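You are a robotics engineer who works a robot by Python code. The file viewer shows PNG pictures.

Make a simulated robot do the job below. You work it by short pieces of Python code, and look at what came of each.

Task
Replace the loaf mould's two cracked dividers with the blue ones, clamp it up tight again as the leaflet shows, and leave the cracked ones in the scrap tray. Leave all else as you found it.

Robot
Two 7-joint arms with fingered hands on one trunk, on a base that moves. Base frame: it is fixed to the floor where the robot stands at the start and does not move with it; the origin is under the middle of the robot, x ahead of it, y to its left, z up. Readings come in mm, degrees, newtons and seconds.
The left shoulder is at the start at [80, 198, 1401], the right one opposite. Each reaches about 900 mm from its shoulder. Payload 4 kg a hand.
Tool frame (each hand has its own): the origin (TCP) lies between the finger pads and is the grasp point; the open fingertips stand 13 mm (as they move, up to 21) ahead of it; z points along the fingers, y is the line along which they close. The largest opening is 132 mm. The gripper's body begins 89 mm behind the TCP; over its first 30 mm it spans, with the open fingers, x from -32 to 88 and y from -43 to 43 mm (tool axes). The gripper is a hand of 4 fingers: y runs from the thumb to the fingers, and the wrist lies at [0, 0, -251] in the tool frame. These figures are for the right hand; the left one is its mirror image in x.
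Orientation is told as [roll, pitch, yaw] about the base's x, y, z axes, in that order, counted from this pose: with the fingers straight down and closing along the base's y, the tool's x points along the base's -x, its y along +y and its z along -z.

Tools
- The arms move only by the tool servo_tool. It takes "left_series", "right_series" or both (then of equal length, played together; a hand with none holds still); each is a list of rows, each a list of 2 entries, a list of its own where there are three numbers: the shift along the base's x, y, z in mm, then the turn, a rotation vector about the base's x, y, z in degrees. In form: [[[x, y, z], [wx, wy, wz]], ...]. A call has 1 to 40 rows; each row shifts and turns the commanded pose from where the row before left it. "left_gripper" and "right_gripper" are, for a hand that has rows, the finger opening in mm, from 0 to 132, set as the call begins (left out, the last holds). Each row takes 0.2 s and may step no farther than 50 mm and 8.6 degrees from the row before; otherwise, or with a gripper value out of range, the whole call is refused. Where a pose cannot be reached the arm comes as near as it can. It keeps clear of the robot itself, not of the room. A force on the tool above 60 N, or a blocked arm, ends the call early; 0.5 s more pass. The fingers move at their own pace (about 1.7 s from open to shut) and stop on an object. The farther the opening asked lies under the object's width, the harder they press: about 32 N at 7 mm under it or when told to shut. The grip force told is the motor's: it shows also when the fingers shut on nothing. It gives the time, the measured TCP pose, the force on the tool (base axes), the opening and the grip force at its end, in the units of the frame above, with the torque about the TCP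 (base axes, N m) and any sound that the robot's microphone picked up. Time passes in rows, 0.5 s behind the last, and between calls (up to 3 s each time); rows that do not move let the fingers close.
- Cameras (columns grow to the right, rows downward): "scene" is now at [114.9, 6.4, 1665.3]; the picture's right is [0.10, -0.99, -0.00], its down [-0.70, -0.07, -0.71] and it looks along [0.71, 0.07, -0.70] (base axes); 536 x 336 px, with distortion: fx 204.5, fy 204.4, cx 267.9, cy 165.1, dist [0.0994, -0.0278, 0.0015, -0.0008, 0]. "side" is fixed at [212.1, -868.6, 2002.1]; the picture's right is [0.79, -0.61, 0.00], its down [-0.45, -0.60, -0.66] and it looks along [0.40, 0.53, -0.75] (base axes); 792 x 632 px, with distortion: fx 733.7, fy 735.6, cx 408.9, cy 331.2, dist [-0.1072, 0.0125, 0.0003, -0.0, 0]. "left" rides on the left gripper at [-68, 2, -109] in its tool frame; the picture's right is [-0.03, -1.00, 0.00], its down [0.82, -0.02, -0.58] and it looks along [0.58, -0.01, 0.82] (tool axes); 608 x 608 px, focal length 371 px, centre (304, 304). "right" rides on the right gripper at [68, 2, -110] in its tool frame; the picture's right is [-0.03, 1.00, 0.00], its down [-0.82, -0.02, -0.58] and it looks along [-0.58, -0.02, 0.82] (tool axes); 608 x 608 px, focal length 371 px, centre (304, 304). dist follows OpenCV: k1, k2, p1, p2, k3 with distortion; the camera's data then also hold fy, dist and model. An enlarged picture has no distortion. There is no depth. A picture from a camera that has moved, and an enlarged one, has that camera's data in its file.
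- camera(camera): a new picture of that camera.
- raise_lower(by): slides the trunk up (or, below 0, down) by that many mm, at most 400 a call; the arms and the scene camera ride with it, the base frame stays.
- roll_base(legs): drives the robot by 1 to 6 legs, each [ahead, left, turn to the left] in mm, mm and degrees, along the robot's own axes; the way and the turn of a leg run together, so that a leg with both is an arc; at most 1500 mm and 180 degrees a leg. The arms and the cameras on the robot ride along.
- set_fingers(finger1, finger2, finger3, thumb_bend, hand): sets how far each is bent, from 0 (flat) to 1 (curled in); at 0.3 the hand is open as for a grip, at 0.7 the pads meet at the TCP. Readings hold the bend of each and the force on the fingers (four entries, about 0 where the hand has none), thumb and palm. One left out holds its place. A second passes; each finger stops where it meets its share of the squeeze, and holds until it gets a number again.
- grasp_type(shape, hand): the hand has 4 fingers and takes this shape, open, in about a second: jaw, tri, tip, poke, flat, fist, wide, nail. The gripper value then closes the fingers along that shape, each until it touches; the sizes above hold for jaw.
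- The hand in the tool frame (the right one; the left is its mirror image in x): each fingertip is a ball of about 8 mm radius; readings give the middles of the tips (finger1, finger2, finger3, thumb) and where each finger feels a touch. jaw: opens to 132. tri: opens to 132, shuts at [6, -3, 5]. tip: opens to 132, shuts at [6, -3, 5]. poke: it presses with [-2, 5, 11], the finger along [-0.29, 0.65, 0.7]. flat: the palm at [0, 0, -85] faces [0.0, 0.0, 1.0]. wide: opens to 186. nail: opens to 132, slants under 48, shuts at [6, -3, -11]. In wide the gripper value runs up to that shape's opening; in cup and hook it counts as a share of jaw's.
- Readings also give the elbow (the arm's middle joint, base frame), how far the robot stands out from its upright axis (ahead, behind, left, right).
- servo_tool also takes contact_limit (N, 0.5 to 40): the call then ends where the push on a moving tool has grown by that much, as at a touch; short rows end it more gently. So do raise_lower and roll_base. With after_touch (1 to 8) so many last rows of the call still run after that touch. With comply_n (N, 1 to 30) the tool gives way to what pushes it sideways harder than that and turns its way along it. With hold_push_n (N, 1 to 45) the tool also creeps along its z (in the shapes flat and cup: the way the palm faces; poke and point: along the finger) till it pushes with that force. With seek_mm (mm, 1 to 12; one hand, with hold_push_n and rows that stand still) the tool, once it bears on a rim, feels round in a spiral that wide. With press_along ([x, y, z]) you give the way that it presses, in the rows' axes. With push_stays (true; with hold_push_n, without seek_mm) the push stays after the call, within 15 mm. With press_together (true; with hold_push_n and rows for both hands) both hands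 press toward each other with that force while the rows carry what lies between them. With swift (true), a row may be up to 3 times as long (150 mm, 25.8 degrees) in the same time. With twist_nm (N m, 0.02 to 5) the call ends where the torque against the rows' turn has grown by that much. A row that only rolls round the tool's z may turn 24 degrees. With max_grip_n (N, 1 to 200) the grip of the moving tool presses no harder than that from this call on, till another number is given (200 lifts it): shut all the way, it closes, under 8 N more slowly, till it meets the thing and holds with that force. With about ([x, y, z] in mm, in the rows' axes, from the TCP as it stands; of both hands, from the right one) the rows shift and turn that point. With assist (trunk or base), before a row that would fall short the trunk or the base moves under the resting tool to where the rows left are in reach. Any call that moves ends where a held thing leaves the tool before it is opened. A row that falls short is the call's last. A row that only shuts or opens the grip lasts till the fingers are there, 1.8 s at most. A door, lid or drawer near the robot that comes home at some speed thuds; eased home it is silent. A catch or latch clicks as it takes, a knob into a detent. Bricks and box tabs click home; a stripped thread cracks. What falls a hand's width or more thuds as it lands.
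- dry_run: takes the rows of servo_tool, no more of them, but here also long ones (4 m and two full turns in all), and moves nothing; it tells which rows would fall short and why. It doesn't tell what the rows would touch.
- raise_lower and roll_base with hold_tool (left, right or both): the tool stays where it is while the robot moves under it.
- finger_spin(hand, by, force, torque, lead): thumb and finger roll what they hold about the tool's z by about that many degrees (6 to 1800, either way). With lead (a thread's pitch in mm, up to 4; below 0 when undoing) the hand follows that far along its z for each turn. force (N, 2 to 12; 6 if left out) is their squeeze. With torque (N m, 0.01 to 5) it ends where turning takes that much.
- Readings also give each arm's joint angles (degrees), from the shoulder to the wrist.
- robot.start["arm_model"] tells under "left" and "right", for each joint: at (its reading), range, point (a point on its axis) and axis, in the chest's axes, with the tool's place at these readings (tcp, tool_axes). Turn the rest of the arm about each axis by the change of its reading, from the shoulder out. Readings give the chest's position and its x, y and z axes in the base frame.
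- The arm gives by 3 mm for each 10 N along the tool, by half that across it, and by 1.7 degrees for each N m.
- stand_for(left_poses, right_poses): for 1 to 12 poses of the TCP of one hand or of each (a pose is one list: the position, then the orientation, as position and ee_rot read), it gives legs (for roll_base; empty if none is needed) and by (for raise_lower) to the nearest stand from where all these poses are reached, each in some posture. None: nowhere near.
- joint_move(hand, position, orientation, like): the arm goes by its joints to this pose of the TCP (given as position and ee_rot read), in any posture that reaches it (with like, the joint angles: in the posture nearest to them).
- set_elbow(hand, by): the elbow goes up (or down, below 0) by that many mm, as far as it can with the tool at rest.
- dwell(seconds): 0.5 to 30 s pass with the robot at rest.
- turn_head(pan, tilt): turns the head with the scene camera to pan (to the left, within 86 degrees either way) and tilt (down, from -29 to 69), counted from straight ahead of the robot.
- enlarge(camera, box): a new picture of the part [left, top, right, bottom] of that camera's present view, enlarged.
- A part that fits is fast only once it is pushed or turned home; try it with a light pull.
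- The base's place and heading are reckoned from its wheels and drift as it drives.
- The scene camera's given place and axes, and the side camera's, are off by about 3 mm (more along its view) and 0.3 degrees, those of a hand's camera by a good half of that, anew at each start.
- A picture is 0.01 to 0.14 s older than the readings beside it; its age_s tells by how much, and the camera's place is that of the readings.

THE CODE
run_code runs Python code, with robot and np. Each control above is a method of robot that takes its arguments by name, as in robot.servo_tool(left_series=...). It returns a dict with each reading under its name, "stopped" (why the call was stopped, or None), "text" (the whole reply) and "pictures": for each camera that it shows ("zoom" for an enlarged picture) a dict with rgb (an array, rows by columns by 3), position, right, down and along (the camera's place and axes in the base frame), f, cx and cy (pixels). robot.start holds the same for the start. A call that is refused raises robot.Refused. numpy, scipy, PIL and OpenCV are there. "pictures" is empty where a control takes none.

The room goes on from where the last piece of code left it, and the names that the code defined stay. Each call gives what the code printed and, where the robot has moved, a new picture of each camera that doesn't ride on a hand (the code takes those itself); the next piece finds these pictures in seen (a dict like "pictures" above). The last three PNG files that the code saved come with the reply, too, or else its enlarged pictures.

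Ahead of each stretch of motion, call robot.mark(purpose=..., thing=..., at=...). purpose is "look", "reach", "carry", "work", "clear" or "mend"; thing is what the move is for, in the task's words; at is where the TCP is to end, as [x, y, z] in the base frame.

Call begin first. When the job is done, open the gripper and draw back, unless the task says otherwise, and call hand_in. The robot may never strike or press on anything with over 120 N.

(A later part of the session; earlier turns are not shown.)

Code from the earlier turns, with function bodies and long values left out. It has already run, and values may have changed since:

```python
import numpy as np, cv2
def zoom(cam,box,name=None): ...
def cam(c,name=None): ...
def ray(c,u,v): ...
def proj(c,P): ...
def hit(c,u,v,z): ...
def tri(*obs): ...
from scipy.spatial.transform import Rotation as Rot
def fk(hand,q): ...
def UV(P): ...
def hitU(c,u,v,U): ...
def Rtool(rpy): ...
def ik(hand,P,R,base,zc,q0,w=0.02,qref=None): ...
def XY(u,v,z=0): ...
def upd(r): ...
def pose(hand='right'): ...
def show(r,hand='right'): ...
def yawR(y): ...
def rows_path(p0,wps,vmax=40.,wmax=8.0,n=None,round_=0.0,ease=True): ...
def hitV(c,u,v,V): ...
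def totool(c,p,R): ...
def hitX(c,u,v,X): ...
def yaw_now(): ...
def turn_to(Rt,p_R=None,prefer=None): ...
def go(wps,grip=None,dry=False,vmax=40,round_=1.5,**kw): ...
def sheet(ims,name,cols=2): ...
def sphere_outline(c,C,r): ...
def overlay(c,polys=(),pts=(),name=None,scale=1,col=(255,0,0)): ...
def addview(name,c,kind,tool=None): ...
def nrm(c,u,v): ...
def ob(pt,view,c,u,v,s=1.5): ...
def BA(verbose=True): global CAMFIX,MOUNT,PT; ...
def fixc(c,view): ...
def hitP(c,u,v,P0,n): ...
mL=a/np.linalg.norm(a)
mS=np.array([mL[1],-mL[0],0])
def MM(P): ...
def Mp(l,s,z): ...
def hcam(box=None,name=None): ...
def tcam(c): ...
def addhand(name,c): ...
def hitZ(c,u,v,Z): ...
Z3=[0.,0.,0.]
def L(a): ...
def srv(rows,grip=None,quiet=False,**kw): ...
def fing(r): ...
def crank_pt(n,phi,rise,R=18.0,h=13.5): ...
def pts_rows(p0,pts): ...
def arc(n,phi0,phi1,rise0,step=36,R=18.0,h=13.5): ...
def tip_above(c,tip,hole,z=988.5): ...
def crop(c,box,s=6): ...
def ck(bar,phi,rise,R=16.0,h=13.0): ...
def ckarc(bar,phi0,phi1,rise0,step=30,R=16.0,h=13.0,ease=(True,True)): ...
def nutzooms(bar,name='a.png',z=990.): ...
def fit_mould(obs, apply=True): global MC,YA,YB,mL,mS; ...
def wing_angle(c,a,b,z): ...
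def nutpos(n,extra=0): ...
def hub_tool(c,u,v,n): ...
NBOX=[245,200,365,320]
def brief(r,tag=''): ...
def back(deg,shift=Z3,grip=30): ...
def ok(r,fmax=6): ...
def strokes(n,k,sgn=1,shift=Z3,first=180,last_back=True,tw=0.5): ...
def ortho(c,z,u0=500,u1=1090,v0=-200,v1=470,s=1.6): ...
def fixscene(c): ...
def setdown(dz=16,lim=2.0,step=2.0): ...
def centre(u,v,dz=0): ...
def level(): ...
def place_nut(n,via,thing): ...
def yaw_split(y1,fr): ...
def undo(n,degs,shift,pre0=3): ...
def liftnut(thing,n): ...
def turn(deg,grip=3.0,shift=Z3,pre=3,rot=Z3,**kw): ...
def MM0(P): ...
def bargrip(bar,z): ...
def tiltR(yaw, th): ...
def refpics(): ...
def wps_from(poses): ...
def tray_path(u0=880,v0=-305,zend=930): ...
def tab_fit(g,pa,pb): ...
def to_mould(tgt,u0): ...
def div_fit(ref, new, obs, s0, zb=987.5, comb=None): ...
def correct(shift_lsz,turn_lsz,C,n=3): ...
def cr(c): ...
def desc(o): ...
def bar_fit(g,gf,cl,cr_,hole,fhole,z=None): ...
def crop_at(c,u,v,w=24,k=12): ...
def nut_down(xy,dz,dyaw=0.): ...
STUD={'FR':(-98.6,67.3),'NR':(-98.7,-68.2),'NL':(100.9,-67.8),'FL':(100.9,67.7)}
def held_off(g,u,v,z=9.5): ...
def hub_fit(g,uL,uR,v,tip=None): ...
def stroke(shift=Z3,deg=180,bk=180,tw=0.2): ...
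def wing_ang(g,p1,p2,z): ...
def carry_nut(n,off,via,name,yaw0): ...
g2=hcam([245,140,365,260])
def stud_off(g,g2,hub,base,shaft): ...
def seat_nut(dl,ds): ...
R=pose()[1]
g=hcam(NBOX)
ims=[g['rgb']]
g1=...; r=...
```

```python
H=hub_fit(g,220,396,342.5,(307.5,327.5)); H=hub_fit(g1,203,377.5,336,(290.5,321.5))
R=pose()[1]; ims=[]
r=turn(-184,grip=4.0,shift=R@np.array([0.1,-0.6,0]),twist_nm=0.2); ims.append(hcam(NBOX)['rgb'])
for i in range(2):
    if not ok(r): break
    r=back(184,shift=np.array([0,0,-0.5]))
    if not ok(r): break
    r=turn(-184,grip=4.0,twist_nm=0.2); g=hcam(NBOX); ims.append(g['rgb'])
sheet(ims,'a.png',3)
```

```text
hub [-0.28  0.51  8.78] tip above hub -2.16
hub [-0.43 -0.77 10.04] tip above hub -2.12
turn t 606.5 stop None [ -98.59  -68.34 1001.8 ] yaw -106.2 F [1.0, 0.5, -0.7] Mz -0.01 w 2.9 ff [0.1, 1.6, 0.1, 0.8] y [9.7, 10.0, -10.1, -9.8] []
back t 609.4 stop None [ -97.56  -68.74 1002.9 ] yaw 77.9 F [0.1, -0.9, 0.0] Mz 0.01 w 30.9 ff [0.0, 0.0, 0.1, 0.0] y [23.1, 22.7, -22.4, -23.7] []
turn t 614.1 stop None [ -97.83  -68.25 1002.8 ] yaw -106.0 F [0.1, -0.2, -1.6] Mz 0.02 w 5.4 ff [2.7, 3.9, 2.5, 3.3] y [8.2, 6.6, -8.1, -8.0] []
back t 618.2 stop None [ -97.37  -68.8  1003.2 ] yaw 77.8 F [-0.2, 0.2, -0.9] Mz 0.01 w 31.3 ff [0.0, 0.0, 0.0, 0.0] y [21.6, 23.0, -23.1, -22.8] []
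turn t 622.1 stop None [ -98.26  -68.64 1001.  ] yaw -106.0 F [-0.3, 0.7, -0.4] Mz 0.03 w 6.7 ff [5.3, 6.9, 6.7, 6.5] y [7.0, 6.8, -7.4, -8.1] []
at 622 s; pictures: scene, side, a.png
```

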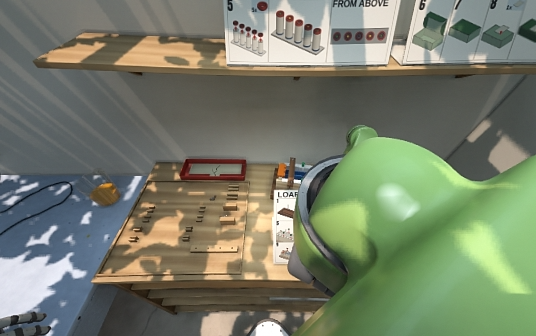

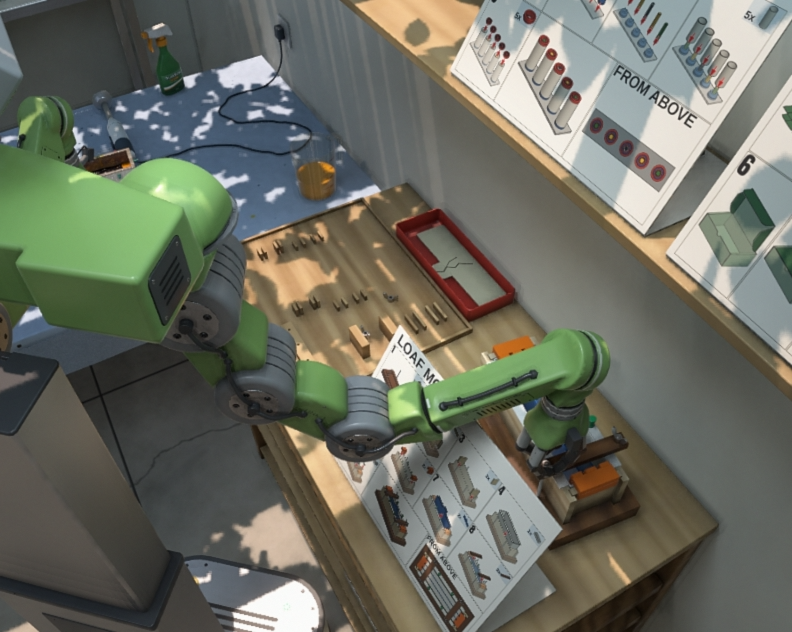

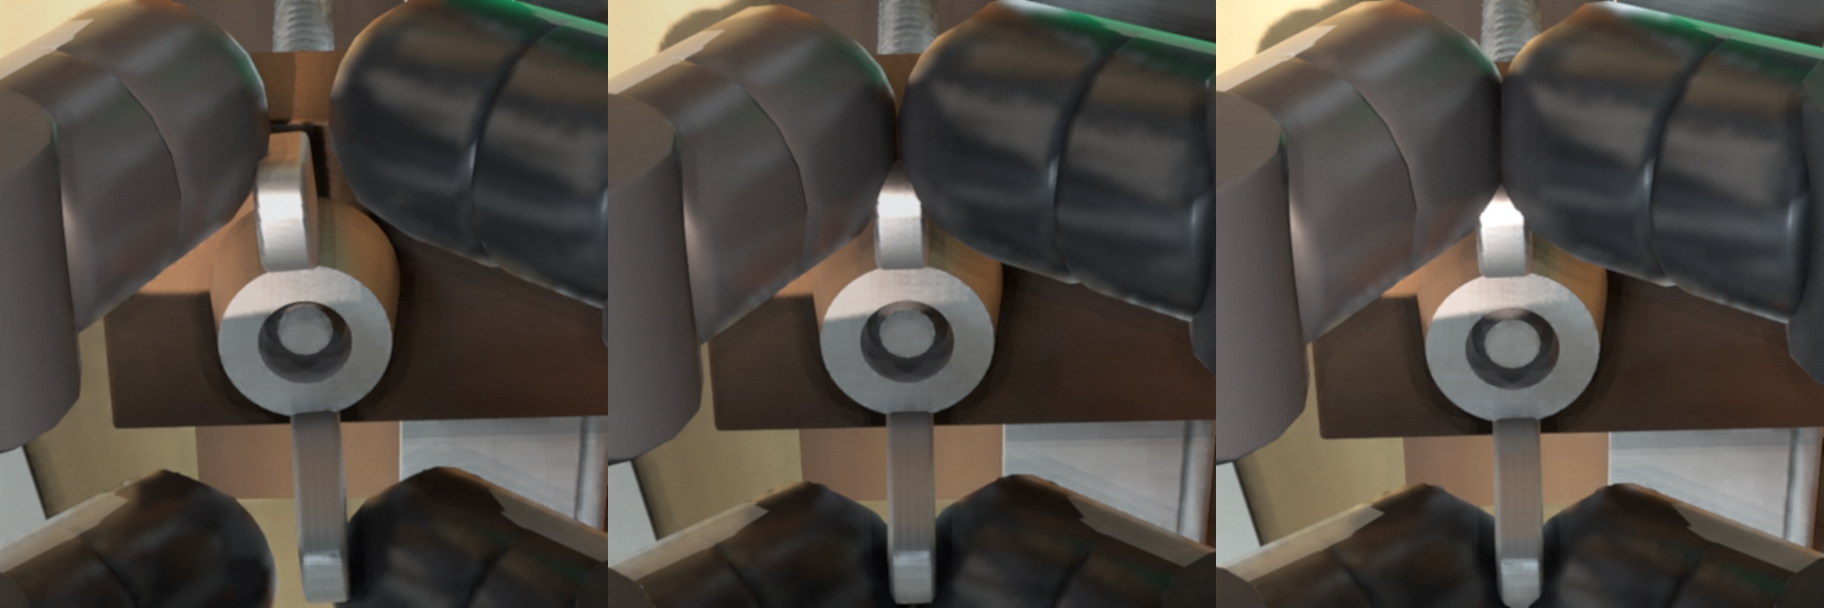

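```python
H=hub_fit(g,209,384,347,(296.5,342)); print(r['right_joint angles'],r['right_elbow'],UV(np.array(r['right_elbow'])),r['chest position'])
s=zoom('side',[300,330,620,520],'a.png')
```

```text
hub [-0.9  -0.33  9.25] tip above hub -0.72
[74.5, 16.1, 19.4, 81.8, 109.7, 159.9, 91.7] [512.6, -352.9, 1147.8] [ 554.77 -282.01 1147.8 ] [183.4, -161.4, 1423.0]
at 622 s; pictures: a.png
```

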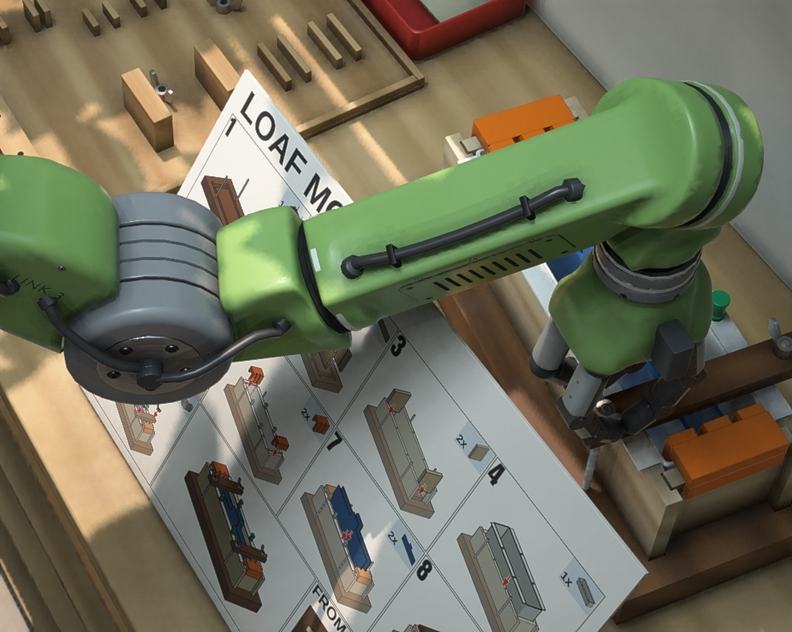

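```python
ims=[]
for i in range(3):
    r=back(183,shift=np.array([0,0,-0.5]))
    if not ok(r): break
    r=turn(-183,grip=4.0,twist_nm=0.2); g=hcam(NBOX); ims.append(g['rgb']); print(r['right_joint angles'],r['right_elbow'])
    if not ok(r) or r['right_elbow'][2]<1115: break
sheet(ims,'a.png',3)
```

```text
back t 625.6 stop None [ -98.71  -68.41 1000.8 ] yaw 77.3 F [-0.3, 0.5, -0.1] Mz -0.03 w 30.9 ff [0.0, 0.0, 0.0, 0.0] y [23.0, 20.9, -23.0, -22.7] []
turn t 629.3 stop None [ -98.43  -68.49 1001.  ] yaw -106.3 F [-0.2, 0.0, 0.0] Mz 0.03 w 3.3 ff [0.7, 0.0, 1.5, 0.0] y [9.8, 11.1, -8.7, -9.8] []
[74.4, 16.9, 18.1, 82.3, 109.1, 160.6, 91.2] [514.3, -359.2, 1143.7]
back t 632.2 stop None [ -98.19  -68.77 1000.5 ] yaw 77.1 F [1.0, 0.3, -0.3] Mz -0.02 w 29.3 ff [0.0, 0.0, 0.0, 0.0] y [23.2, 22.6, -22.7, -23.6] []
turn t 635.7 stop None [ -99.99  -68.87 1000.4 ] yaw -106.1 F [0.0, -1.0, 0.0] Mz 0.02 w 3.3 ff [1.2, 0.1, 1.8, 0.1] y [10.2, 10.6, -9.5, -9.7] []
[74.5, 17.3, 16.8, 83.3, 109.2, 160.6, 91.1] [513.6, -355.9, 1144.1]
back t 638.6 stop None [-99.03 -68.42 999.8 ] yaw 77.2 F [-0.8, -1.0, 0.4] Mz -0.01 w 29.6 ff [0.0, 0.0, 0.1, 0.0] y [22.9, 22.8, -22.9, -22.8] []
turn t 642.1 stop None [ -99.18  -68.59 1000.2 ] yaw -106.1 F [-0.6, 0.0, -0.6] Mz 0.02 w 4.0 ff [1.2, 0.0, 1.6, 0.1] y [9.9, 9.9, -10.6, -9.8] []
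[74.5, 17.7, 16.1, 83.6, 108.5, 161.1, 90.7] [513.2, -359.0, 1144.0]
at 642 s; pictures: scene, side, a.png
```

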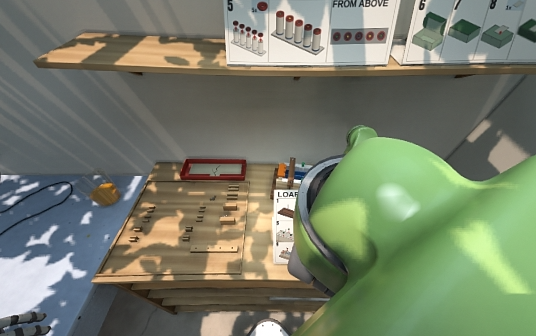

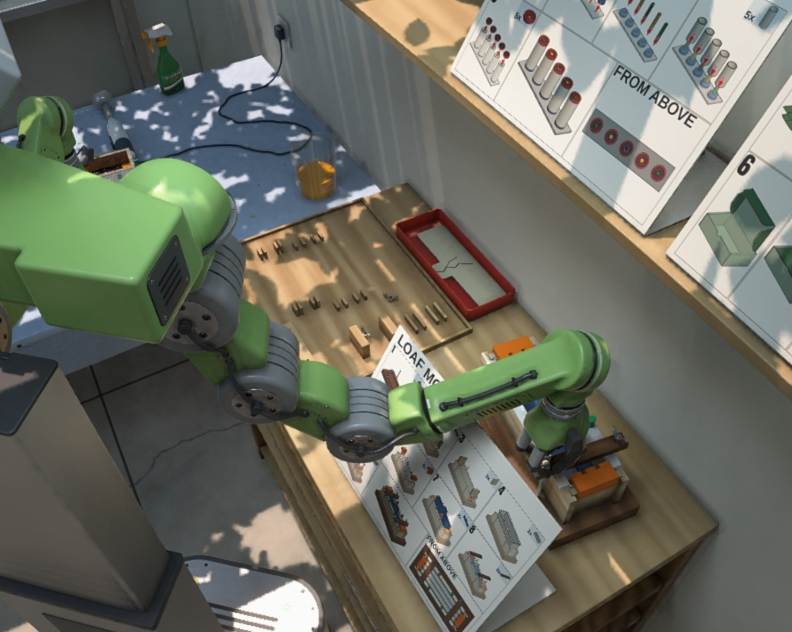

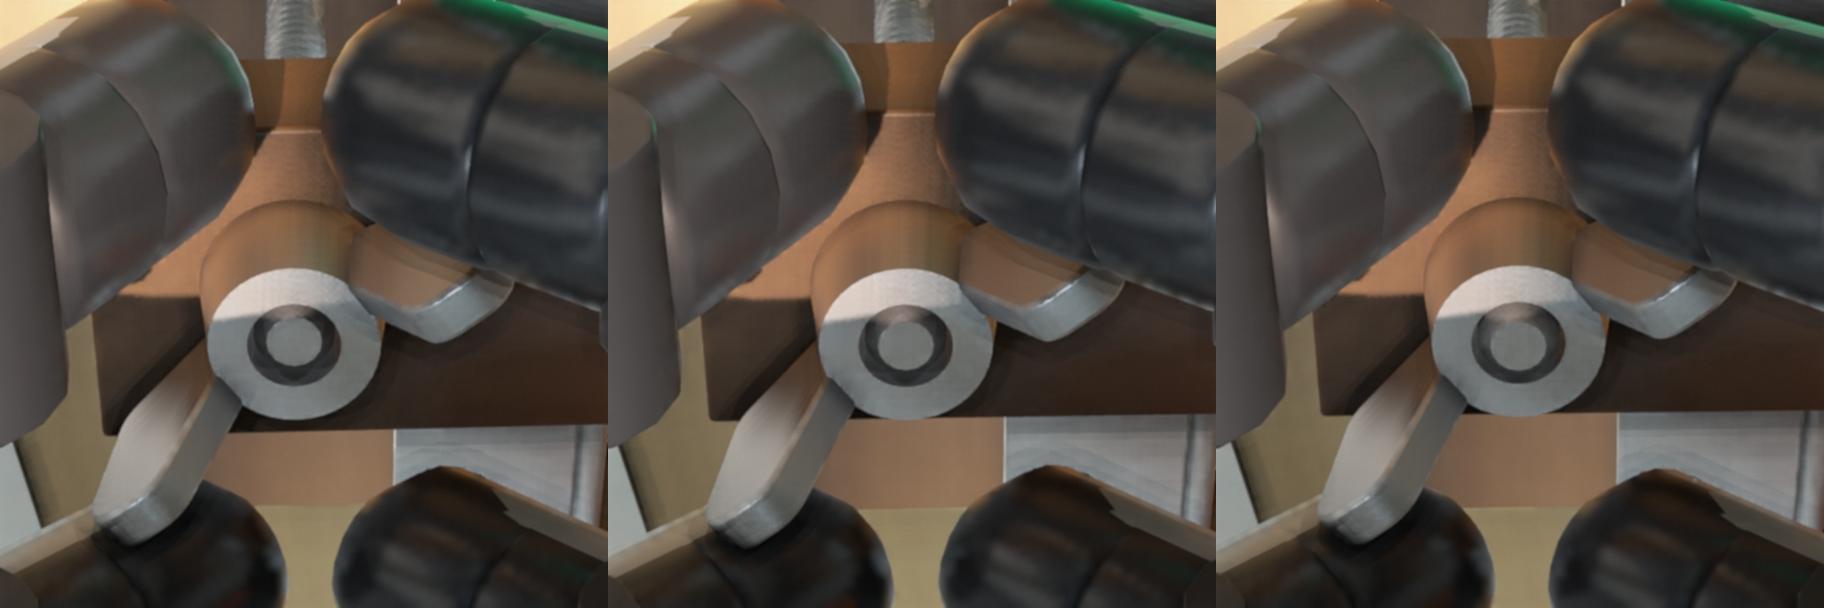

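```python
H=hub_fit(g,216,390,341,(302,345.5)); a=wing_ang(g,(462,305),(130,530),H[2]-8.5)
def back(deg,shift=Z3,grip=30):
    n=int(np.ceil((abs(deg)-8)/23.5)); sg=np.sign(deg)
    rows=[(shift,Z3),(Z3,Z3),(Z3,(0,0,8*sg))]+[(Z3,(0,0,(deg-8*sg)/n))]*n
    r=srv(rows,grip=grip,quiet=True); brief(r,'back'); return r
r=back(180+a,shift=np.array([0,0,-0.3])); g=hcam(NBOX,'a.png')
```

```text
hub [-0.94  0.13 10.17] tip above hub 0.65
wings ccw of hand by -52.8 len 29.1
back t 644.9 stop None [-99.18 -67.86 999.8 ] yaw 21.1 F [-0.5, -0.6, -0.1] Mz 0.0 w 29.8 ff [0.0, 0.0, 0.0, 0.0] y [22.5, 22.7, -23.1, -23.7] []
at 645 s; pictures: scene, side, a.png
```

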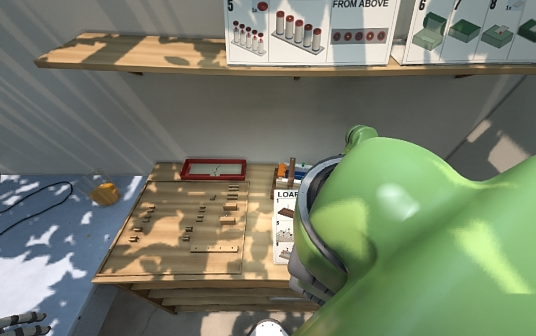

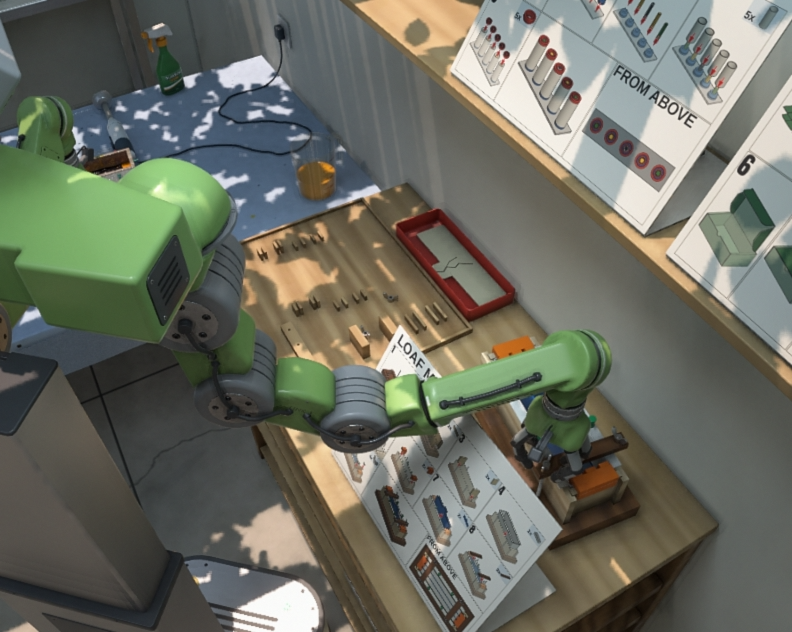

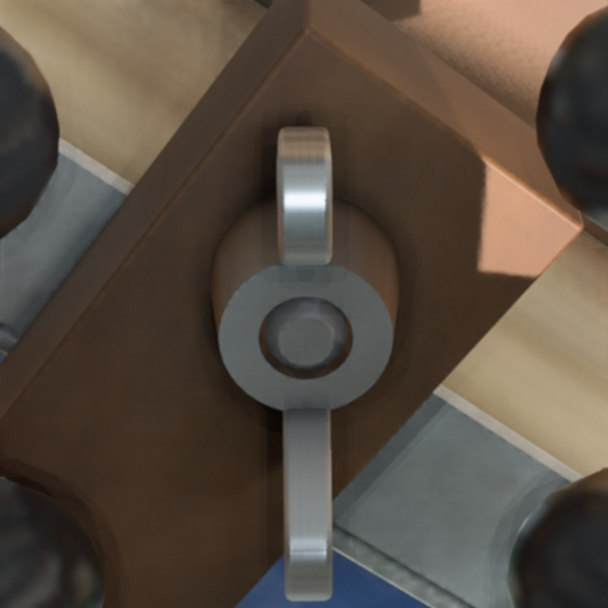

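```python
H=hub_fit(g,218,393,337,(305,340.5)); R=pose()[1]
r=turn(-135,grip=4.0,shift=R@np.array([0,0.2,0.4]),twist_nm=0.15); g=hcam(NBOX); ims=[g['rgb']]
if ok(r): r=back(183,shift=np.array([0,0,-0.5])); g1=hcam(NBOX); ims.append(g1['rgb'])
sheet(ims,'a.png',2)
```

```text
hub [-0.33  0.33  9.67] tip above hub 0.50
turn t 648.1 stop None [-97.46 -67.31 998.5 ] yaw -113.9 F [0.0, 0.8, 0.7] Mz 0.02 w 5.0 ff [0.0, 1.0, 0.0, 2.0] y [10.2, 9.9, -9.9, -9.8] []
back t 651.4 stop None [-97.93 -67.49 998.5 ] yaw 69.4 F [0.1, 0.2, 0.1] Mz -0.01 w 30.4 ff [0.0, 0.0, 0.1, 0.0] y [23.5, 22.7, -23.5, -22.4] []
at 651 s; pictures: scene, side, a.png
```

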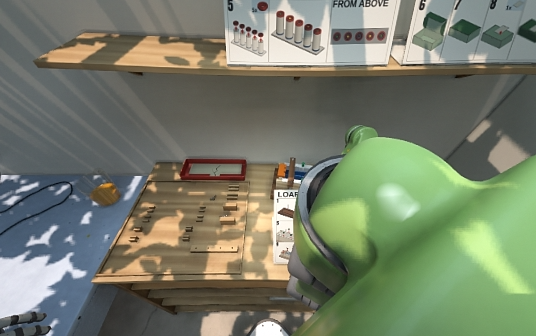

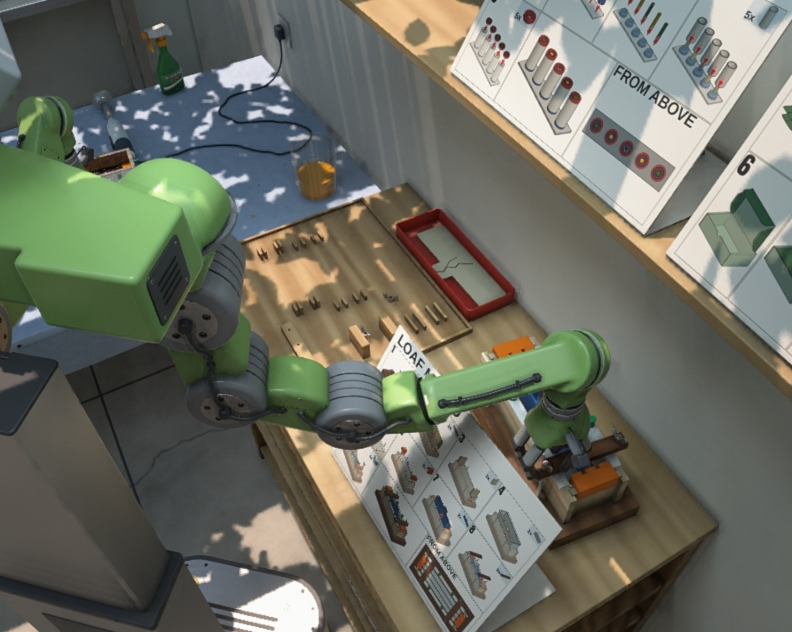

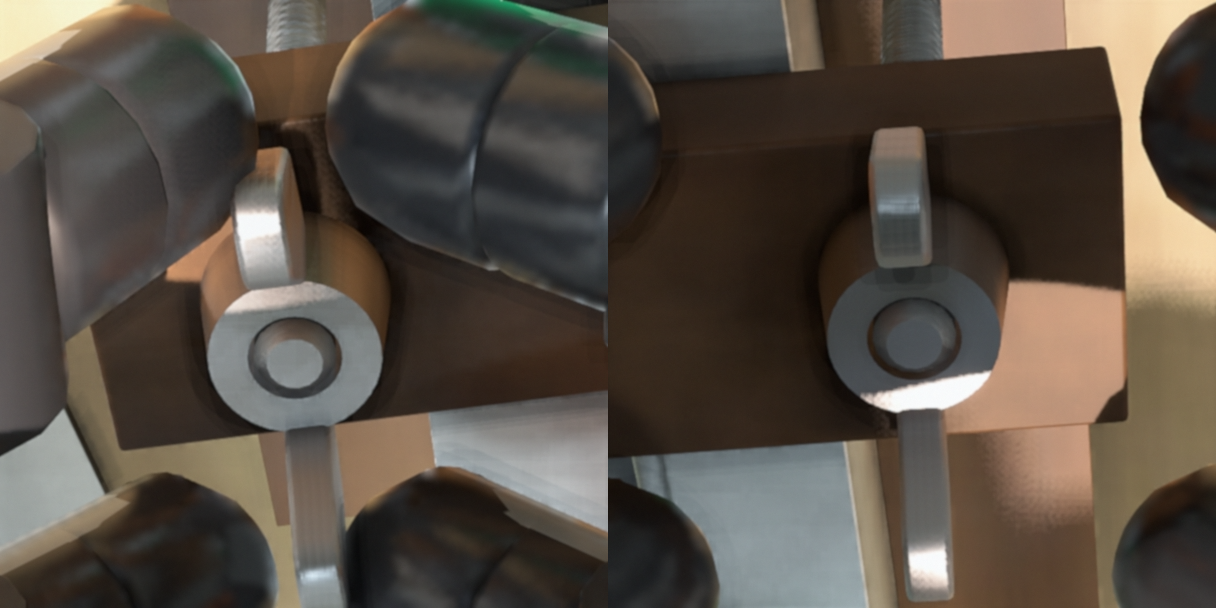

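```python
H=hub_fit(g1,218.5,393.5,338,(306.5,344)); R=pose()[1]
rows=[(R@np.array([0.6,0.4,0]),(0,0,3)),(Z3,Z3),(Z3,Z3)]+[(Z3,(0,0,-22))]*6+[(Z3,(0,0,-12))]+[(Z3,(0,0,-5))]*14
r=srv(rows,grip=4.0,max_grip_n=14,twist_nm=0.15,quiet=True); brief(r); g=hcam(NBOX,'a.png'); s=zoom('side',[515,410,645,510],'b.png')
```

```text
hub [-0.39  0.36  9.63] tip above hub 0.86
 t 656.6 stop None [-99.59 -67.84 997.1 ] yaw -141.8 F [1.4, -1.0, 0.2] Mz 0.03 w 7.0 ff [4.4, 9.0, 4.8, 6.9] y [4.4, 8.5, -5.0, -9.4] []
at 657 s; pictures: scene, side, a.png, b.png
```

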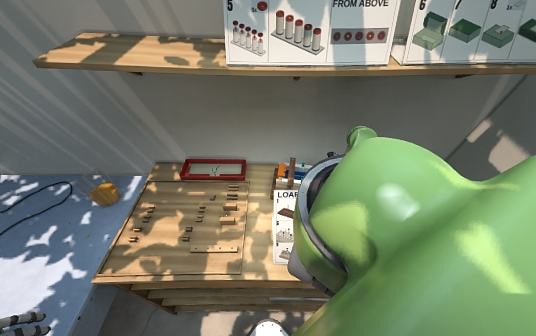

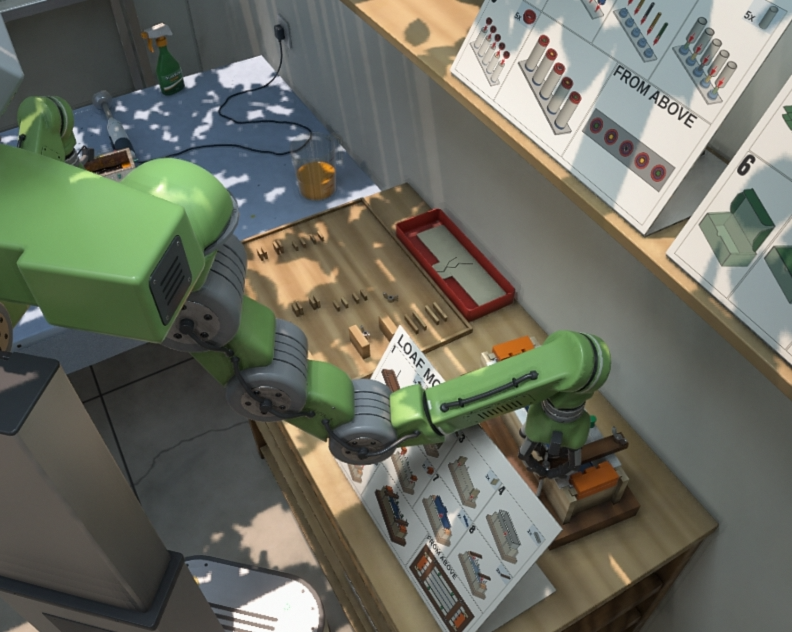

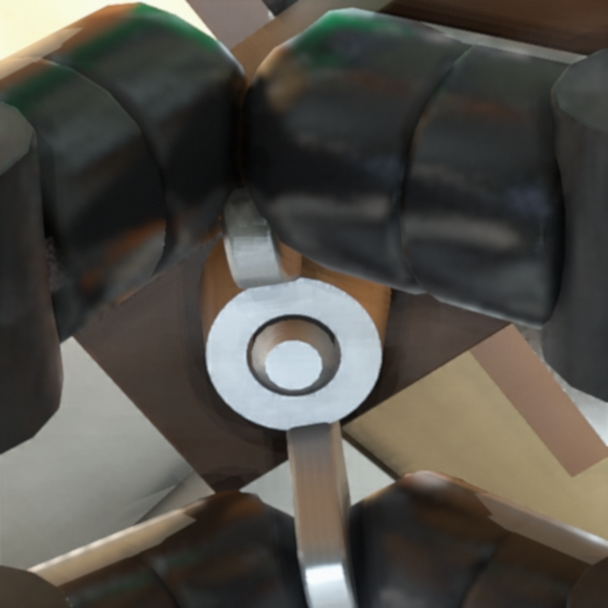

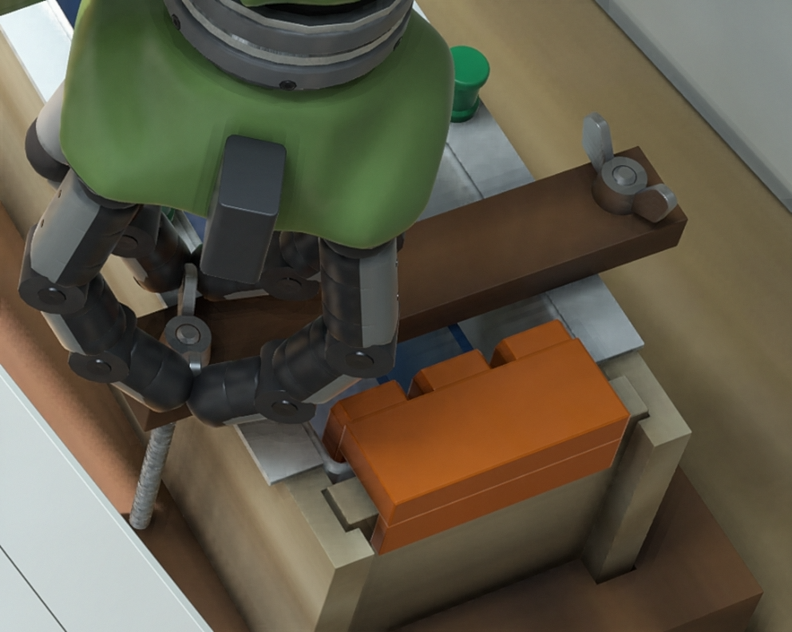

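```python
H=hub_fit(g,206,382,354,(294,365)); wing_ang(g,(250,240),(326,580),H[2]-8.5)
r=robot.dwell(seconds=1.0); brief(r); fing(r); print(r['right_moment'],r['right_grasp_force'],r['right_joint angles'])
print([l for l in r['text'].split('\n') if 'mean' in l])
```

```text
hub [-0.91 -0.5   8.3 ] tip above hub 1.53
wings ccw of hand by 9.1 len 27.3
 t 657.6 stop None [-99.62 -67.94 997.1 ] yaw -141.8 F [2.2, 0.0, -1.0] Mz -0.02 w 7.2 ff [5.3, 9.2, 5.8, 7.4] y [4.4, 7.6, -5.3, -9.4] []
   ff [5.3, 9.2, 5.8, 0.0, 7.4, 0.1] tips [[18.9, 4.4, 2.0], [-18.4, 7.6, 5.1], [-17.5, -5.3, 2.0], [18.2, -9.4, 4.0]] touch [[17.8, -0.4, 2.7], [-15.7, 3.4, 4.3], [-17.4, -0.7, 2.2], [16.6, -4.5, 2.7]] []
[-0.02, -0.04, -0.02] 9.8 [74.6, 21.6, 8.0, 88.5, 106.0, 164.0, 123.5]
['left_mean force: [0.27, -0.12, -0.08]', 'right_mean force: [1.87, -0.53, -0.1]']
at 658 s; pictures: scene, side
```

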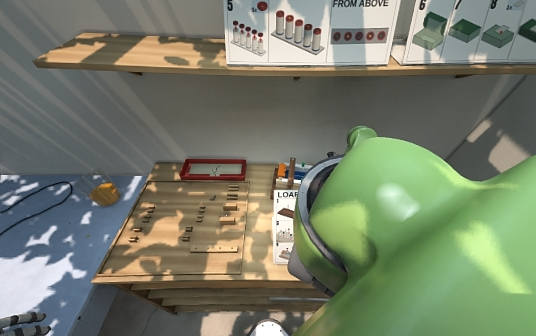

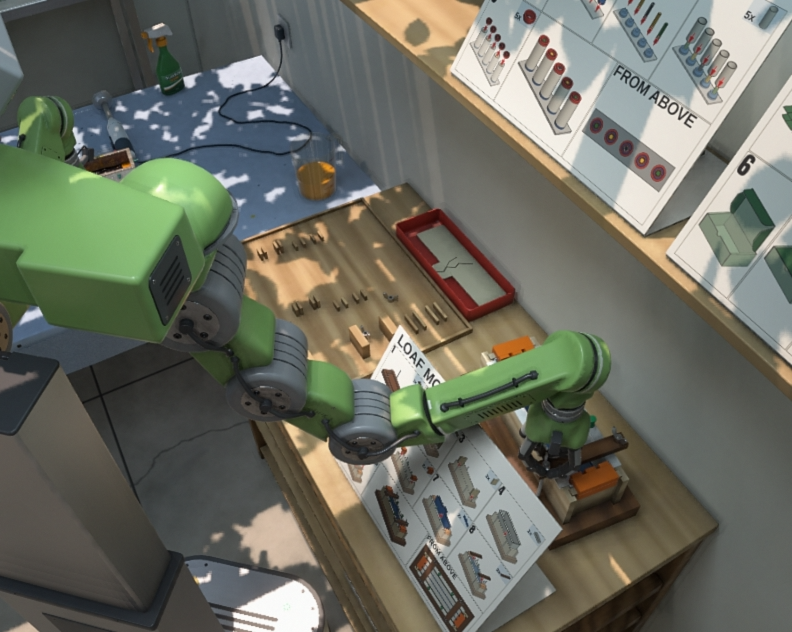

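```python
r=back(189,shift=np.array([0,0,0.4])); g=hcam(NBOX,'a.png'); s=zoom('side',[515,410,645,510],'b.png')
```

```text
back t 661.3 stop None [-98.5  -69.82 998.4 ] yaw 47.7 F [0.6, 0.4, 0.0] Mz -0.01 w 28.9 ff [0.0, 0.0, 0.1, 0.1] y [21.7, 23.9, -22.6, -22.6] []
at 661 s; pictures: scene, side, a.png, b.png
```

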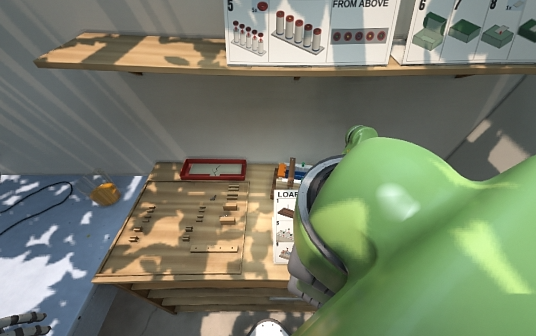

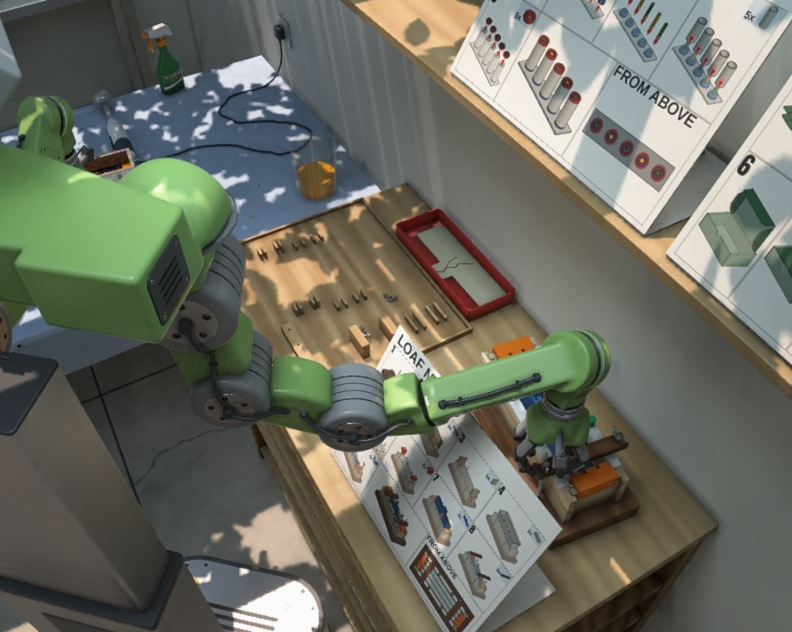

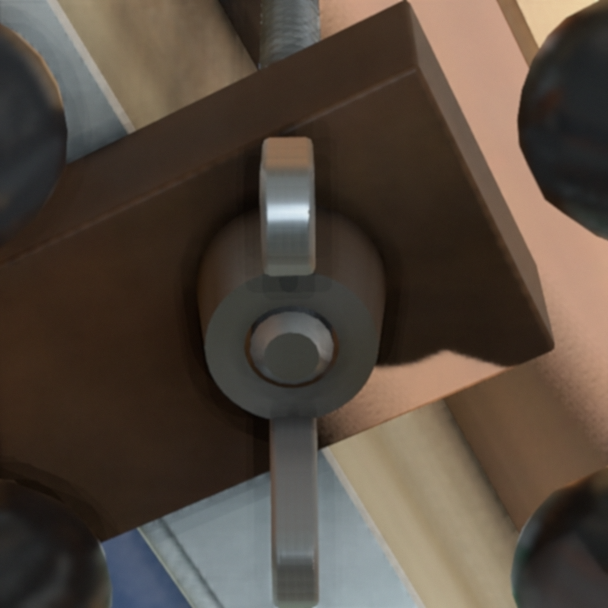

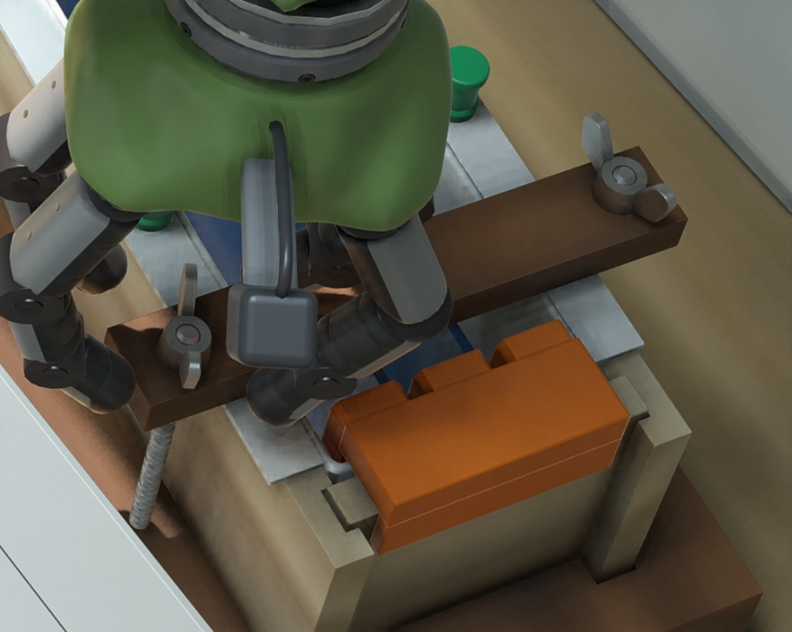

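```python
H=hub_fit(g,204.5,379,346,(291,356.5)); R=pose()[1]
rows=[(R@np.array([-0.1,-0.45,0]),Z3),(Z3,Z3),(Z3,Z3)]+[(Z3,(0,0,-5))]*8
r=srv(rows,grip=7.0,max_grip_n=20,twist_nm=0.1,quiet=True); brief(r); fing(r); g=hcam(NBOX,'a.png')
```

```text
hub [-1.02 -0.67  9.63] tip above hub 1.49
 t 664.8 stop None [-100.42  -67.09  998.1 ] yaw 7.2 F [-0.2, -0.1, -1.4] Mz 0.07 w 7.2 ff [0.0, 3.9, 0.0, 4.0] y [10.9, 13.9, -11.8, -12.5] []
   ff [0.0, 3.9, 0.0, 0.0, 4.0, 0.1] tips [[18.9, 10.9, 4.3], [-17.7, 13.9, 6.6], [-17.3, -11.8, 5.6], [18.6, -12.5, 6.1]] touch [None, [-13.6, 10.1, 4.6], None, [13.7, -10.0, 4.4]] []
at 665 s; pictures: scene, side, a.png
```

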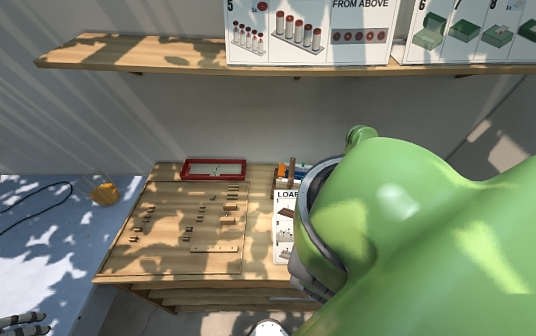

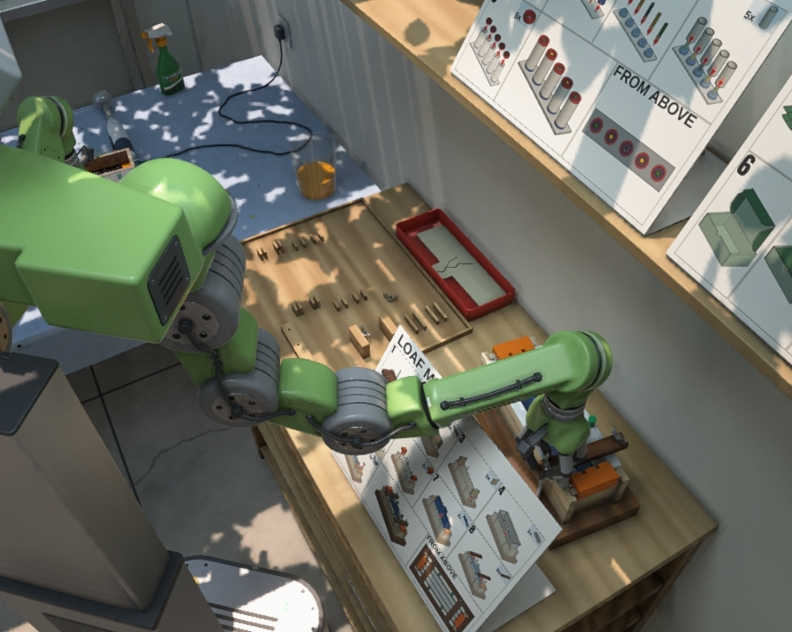

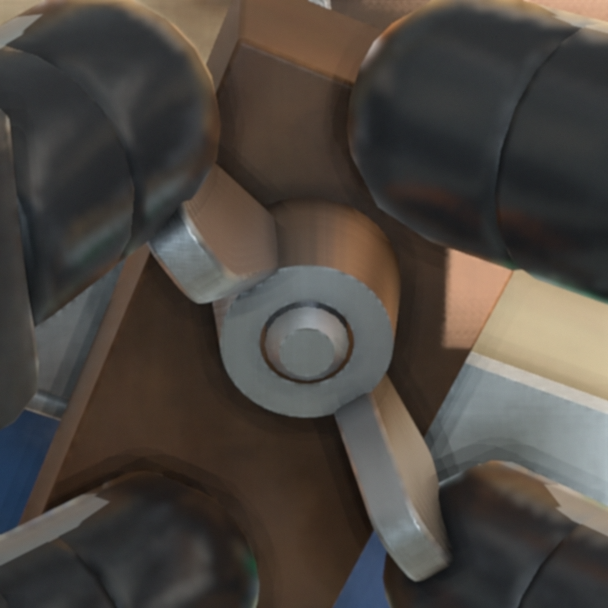

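```python
H=hub_fit(g,220,394,341,(307,352.5)); a=wing_ang(g,(190,262),(418,555),H[2]-8.5); print('wings at',yaw_now()+a)
R=pose()[1]; d=R@np.array([-18.0+0.0,0.3,0])
r=srv([(Z3,Z3),(d*.15,Z3),(d*.35,(0,0,-1)),(d*.35,(0,0,-2)),(d*.15,(0,0,-2))],grip=28,quiet=True); brief(r)
TBOX=[245,150,365,270]
g=hcam(TBOX,'a.png'); s=zoom('side',[515,410,645,510],'b.png')
```

```text
hub [-0.95  0.42 10.18] tip above hub 1.64
wings ccw of hand by 32.2 len 28.2
wings at 39.37665867212059
 t 666.8 stop None [-91.82 -50.93 998.6 ] yaw 2.1 F [-0.1, 0.3, 0.0] Mz 0.03 w 28.2 ff [0.0, 0.0, 0.0, 0.0] y [21.8, 21.8, -23.2, -22.2] []
at 667 s; pictures: scene, side, a.png, b.png
```

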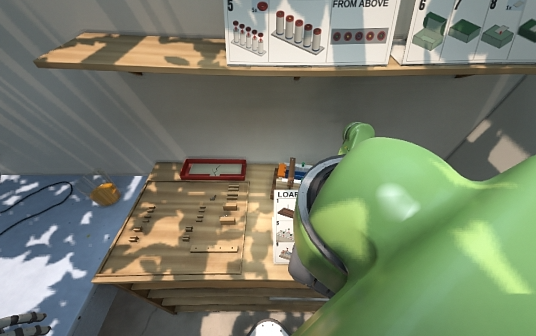

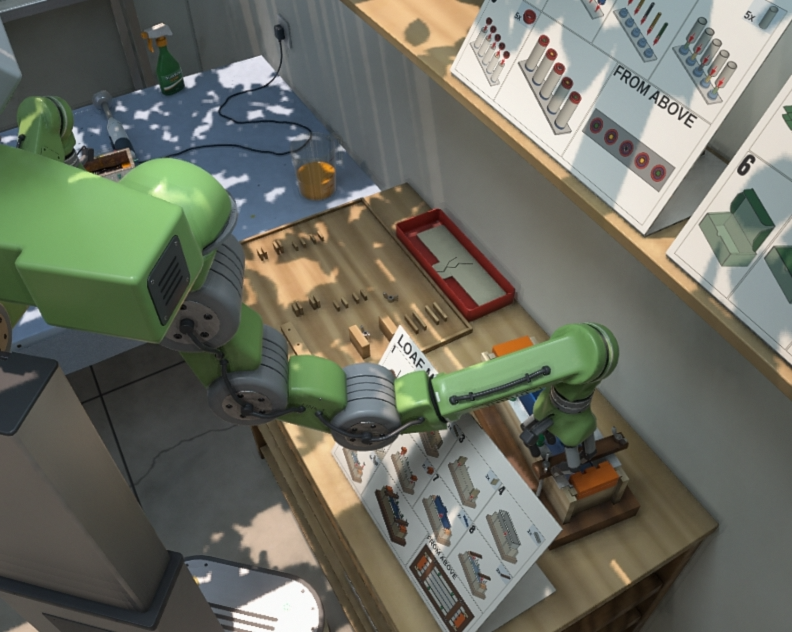

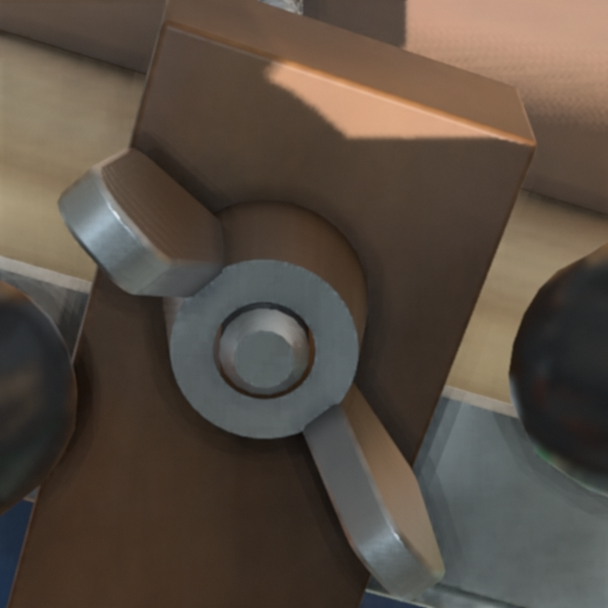

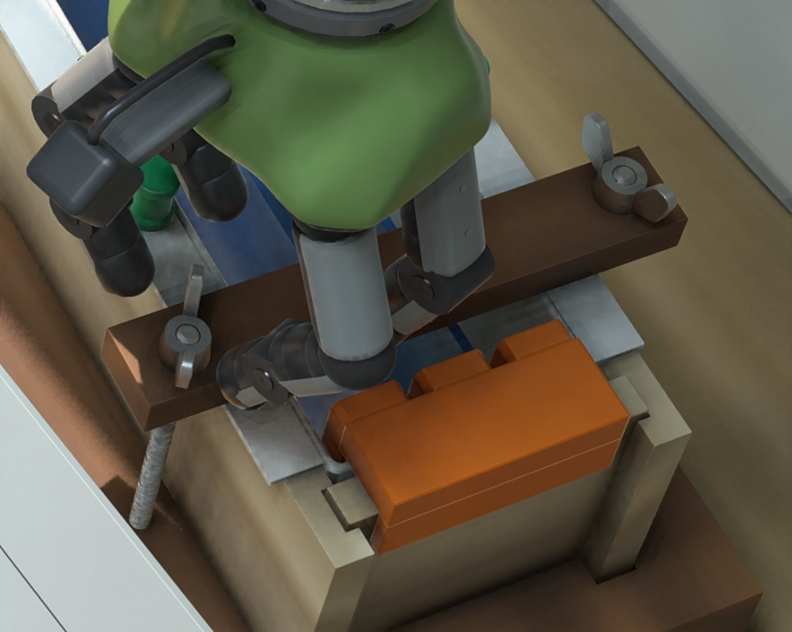

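```python
H=hub_fit(g,170,358.5,348.5,(263,358)); H=hitZ(tcam(g),264,348.5,9.5); print(H); a=wing_ang(g,(95,232),(395,575),1)
def pivot_rows(C,p,degs):
    rows=[]; q=np.array(p,float)
    for dg in degs:
        Rr=Rot.from_rotvec([0,0,np.radians(dg)]).as_matrix(); q2=C+Rr@(q-C); rows.append((q2-q,(0,0,dg))); q=q2
    return rows
p,R=pose(); sh=R@np.array([H[0]-18.2,H[1],0]); C=p+R@np.array([H[0],H[1],0])
rows=[(sh,Z3),(Z3,Z3),(Z3,Z3)]+pivot_rows(C,p+sh,[-4]*3+[-3]*7)
r=srv(rows,grip=13,max_grip_n=14,twist_nm=0.14,quiet=True); brief(r); fing(r); print(r['right_moment'])
g=hcam(TBOX,'a.png')
```

```text
hub [17.56 -1.98 10.53] tip above hub 1.60
[17.99 -1.97  9.5 ]
wings ccw of hand by 37.2 len 29.3
 t 669.8 stop None [-103.69  -51.69  998.6 ] yaw -30.9 F [0.6, -0.6, 0.1] Mz 0.03 w 13.7 ff [1.9, 0.0, 0.0, 2.4] y [14.9, 14.3, -14.4, -15.5] []
   ff [1.9, 0.0, 0.0, 0.0, 2.4, 0.1] tips [[18.4, 14.9, 3.8], [-18.2, 14.3, 4.9], [-18.4, -14.4, 4.9], [18.7, -15.5, 5.2]] touch [[12.6, 10.9, 5.2], None, None, [24.0, -12.3, 5.0]] []
[0.02, 0.0, 0.03]
at 670 s; pictures: scene, side, a.png
```

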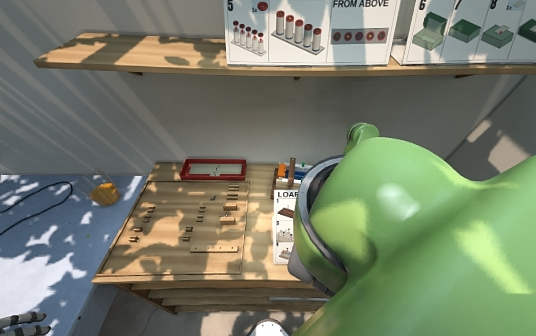

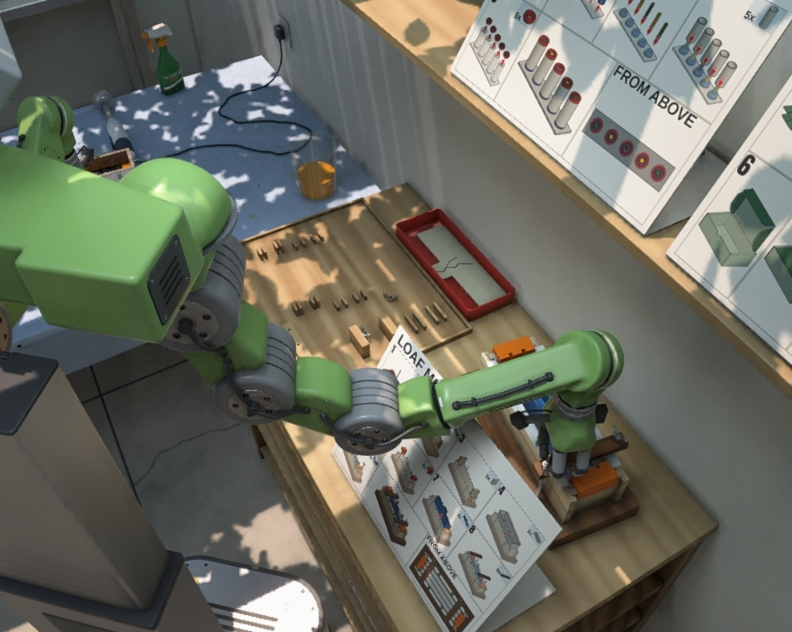

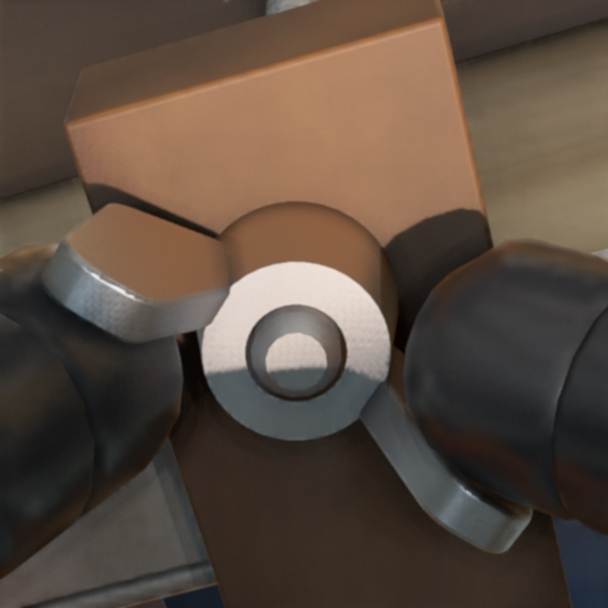

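```python
H=hitZ(tcam(g),296.5,350.5,9.5); a=wing_ang(g,(85,280),(480,530),1); print(H,'wings at',yaw_now()+a)
p,R=pose(); C=p+R@np.array([H[0],H[1],0])
r=srv(pivot_rows(C,p,[-4]*15),twist_nm=0.12,quiet=True); brief(r); fing(r); print(r['right_moment'])
g=hcam(TBOX,'a.png'); s=zoom('side',[515,410,645,510],'b.png')
```

```text
wings ccw of hand by 54.3 len 29.6
[17.8   0.16  9.5 ] wings at 23.39232938340652
 t 673.3 stop None [-116.59  -64.73  997.9 ] yaw -90.8 F [-1.6, 0.6, -0.4] Mz 0.11 w 13.3 ff [3.4, 0.0, 0.0, 3.3] y [14.2, 14.3, -14.4, -15.0] []
   ff [3.4, 0.0, 0.0, 0.0, 3.3, 0.0] tips [[18.0, 14.2, 4.7], [-18.2, 14.3, 4.9], [-18.4, -14.4, 4.9], [18.4, -15.0, 5.3]] touch [[12.8, 10.3, 5.0], None, None, [22.7, -11.5, 5.2]] []
[-0.02, -0.02, 0.11]
at 673 s; pictures: scene, side, a.png, b.png
```

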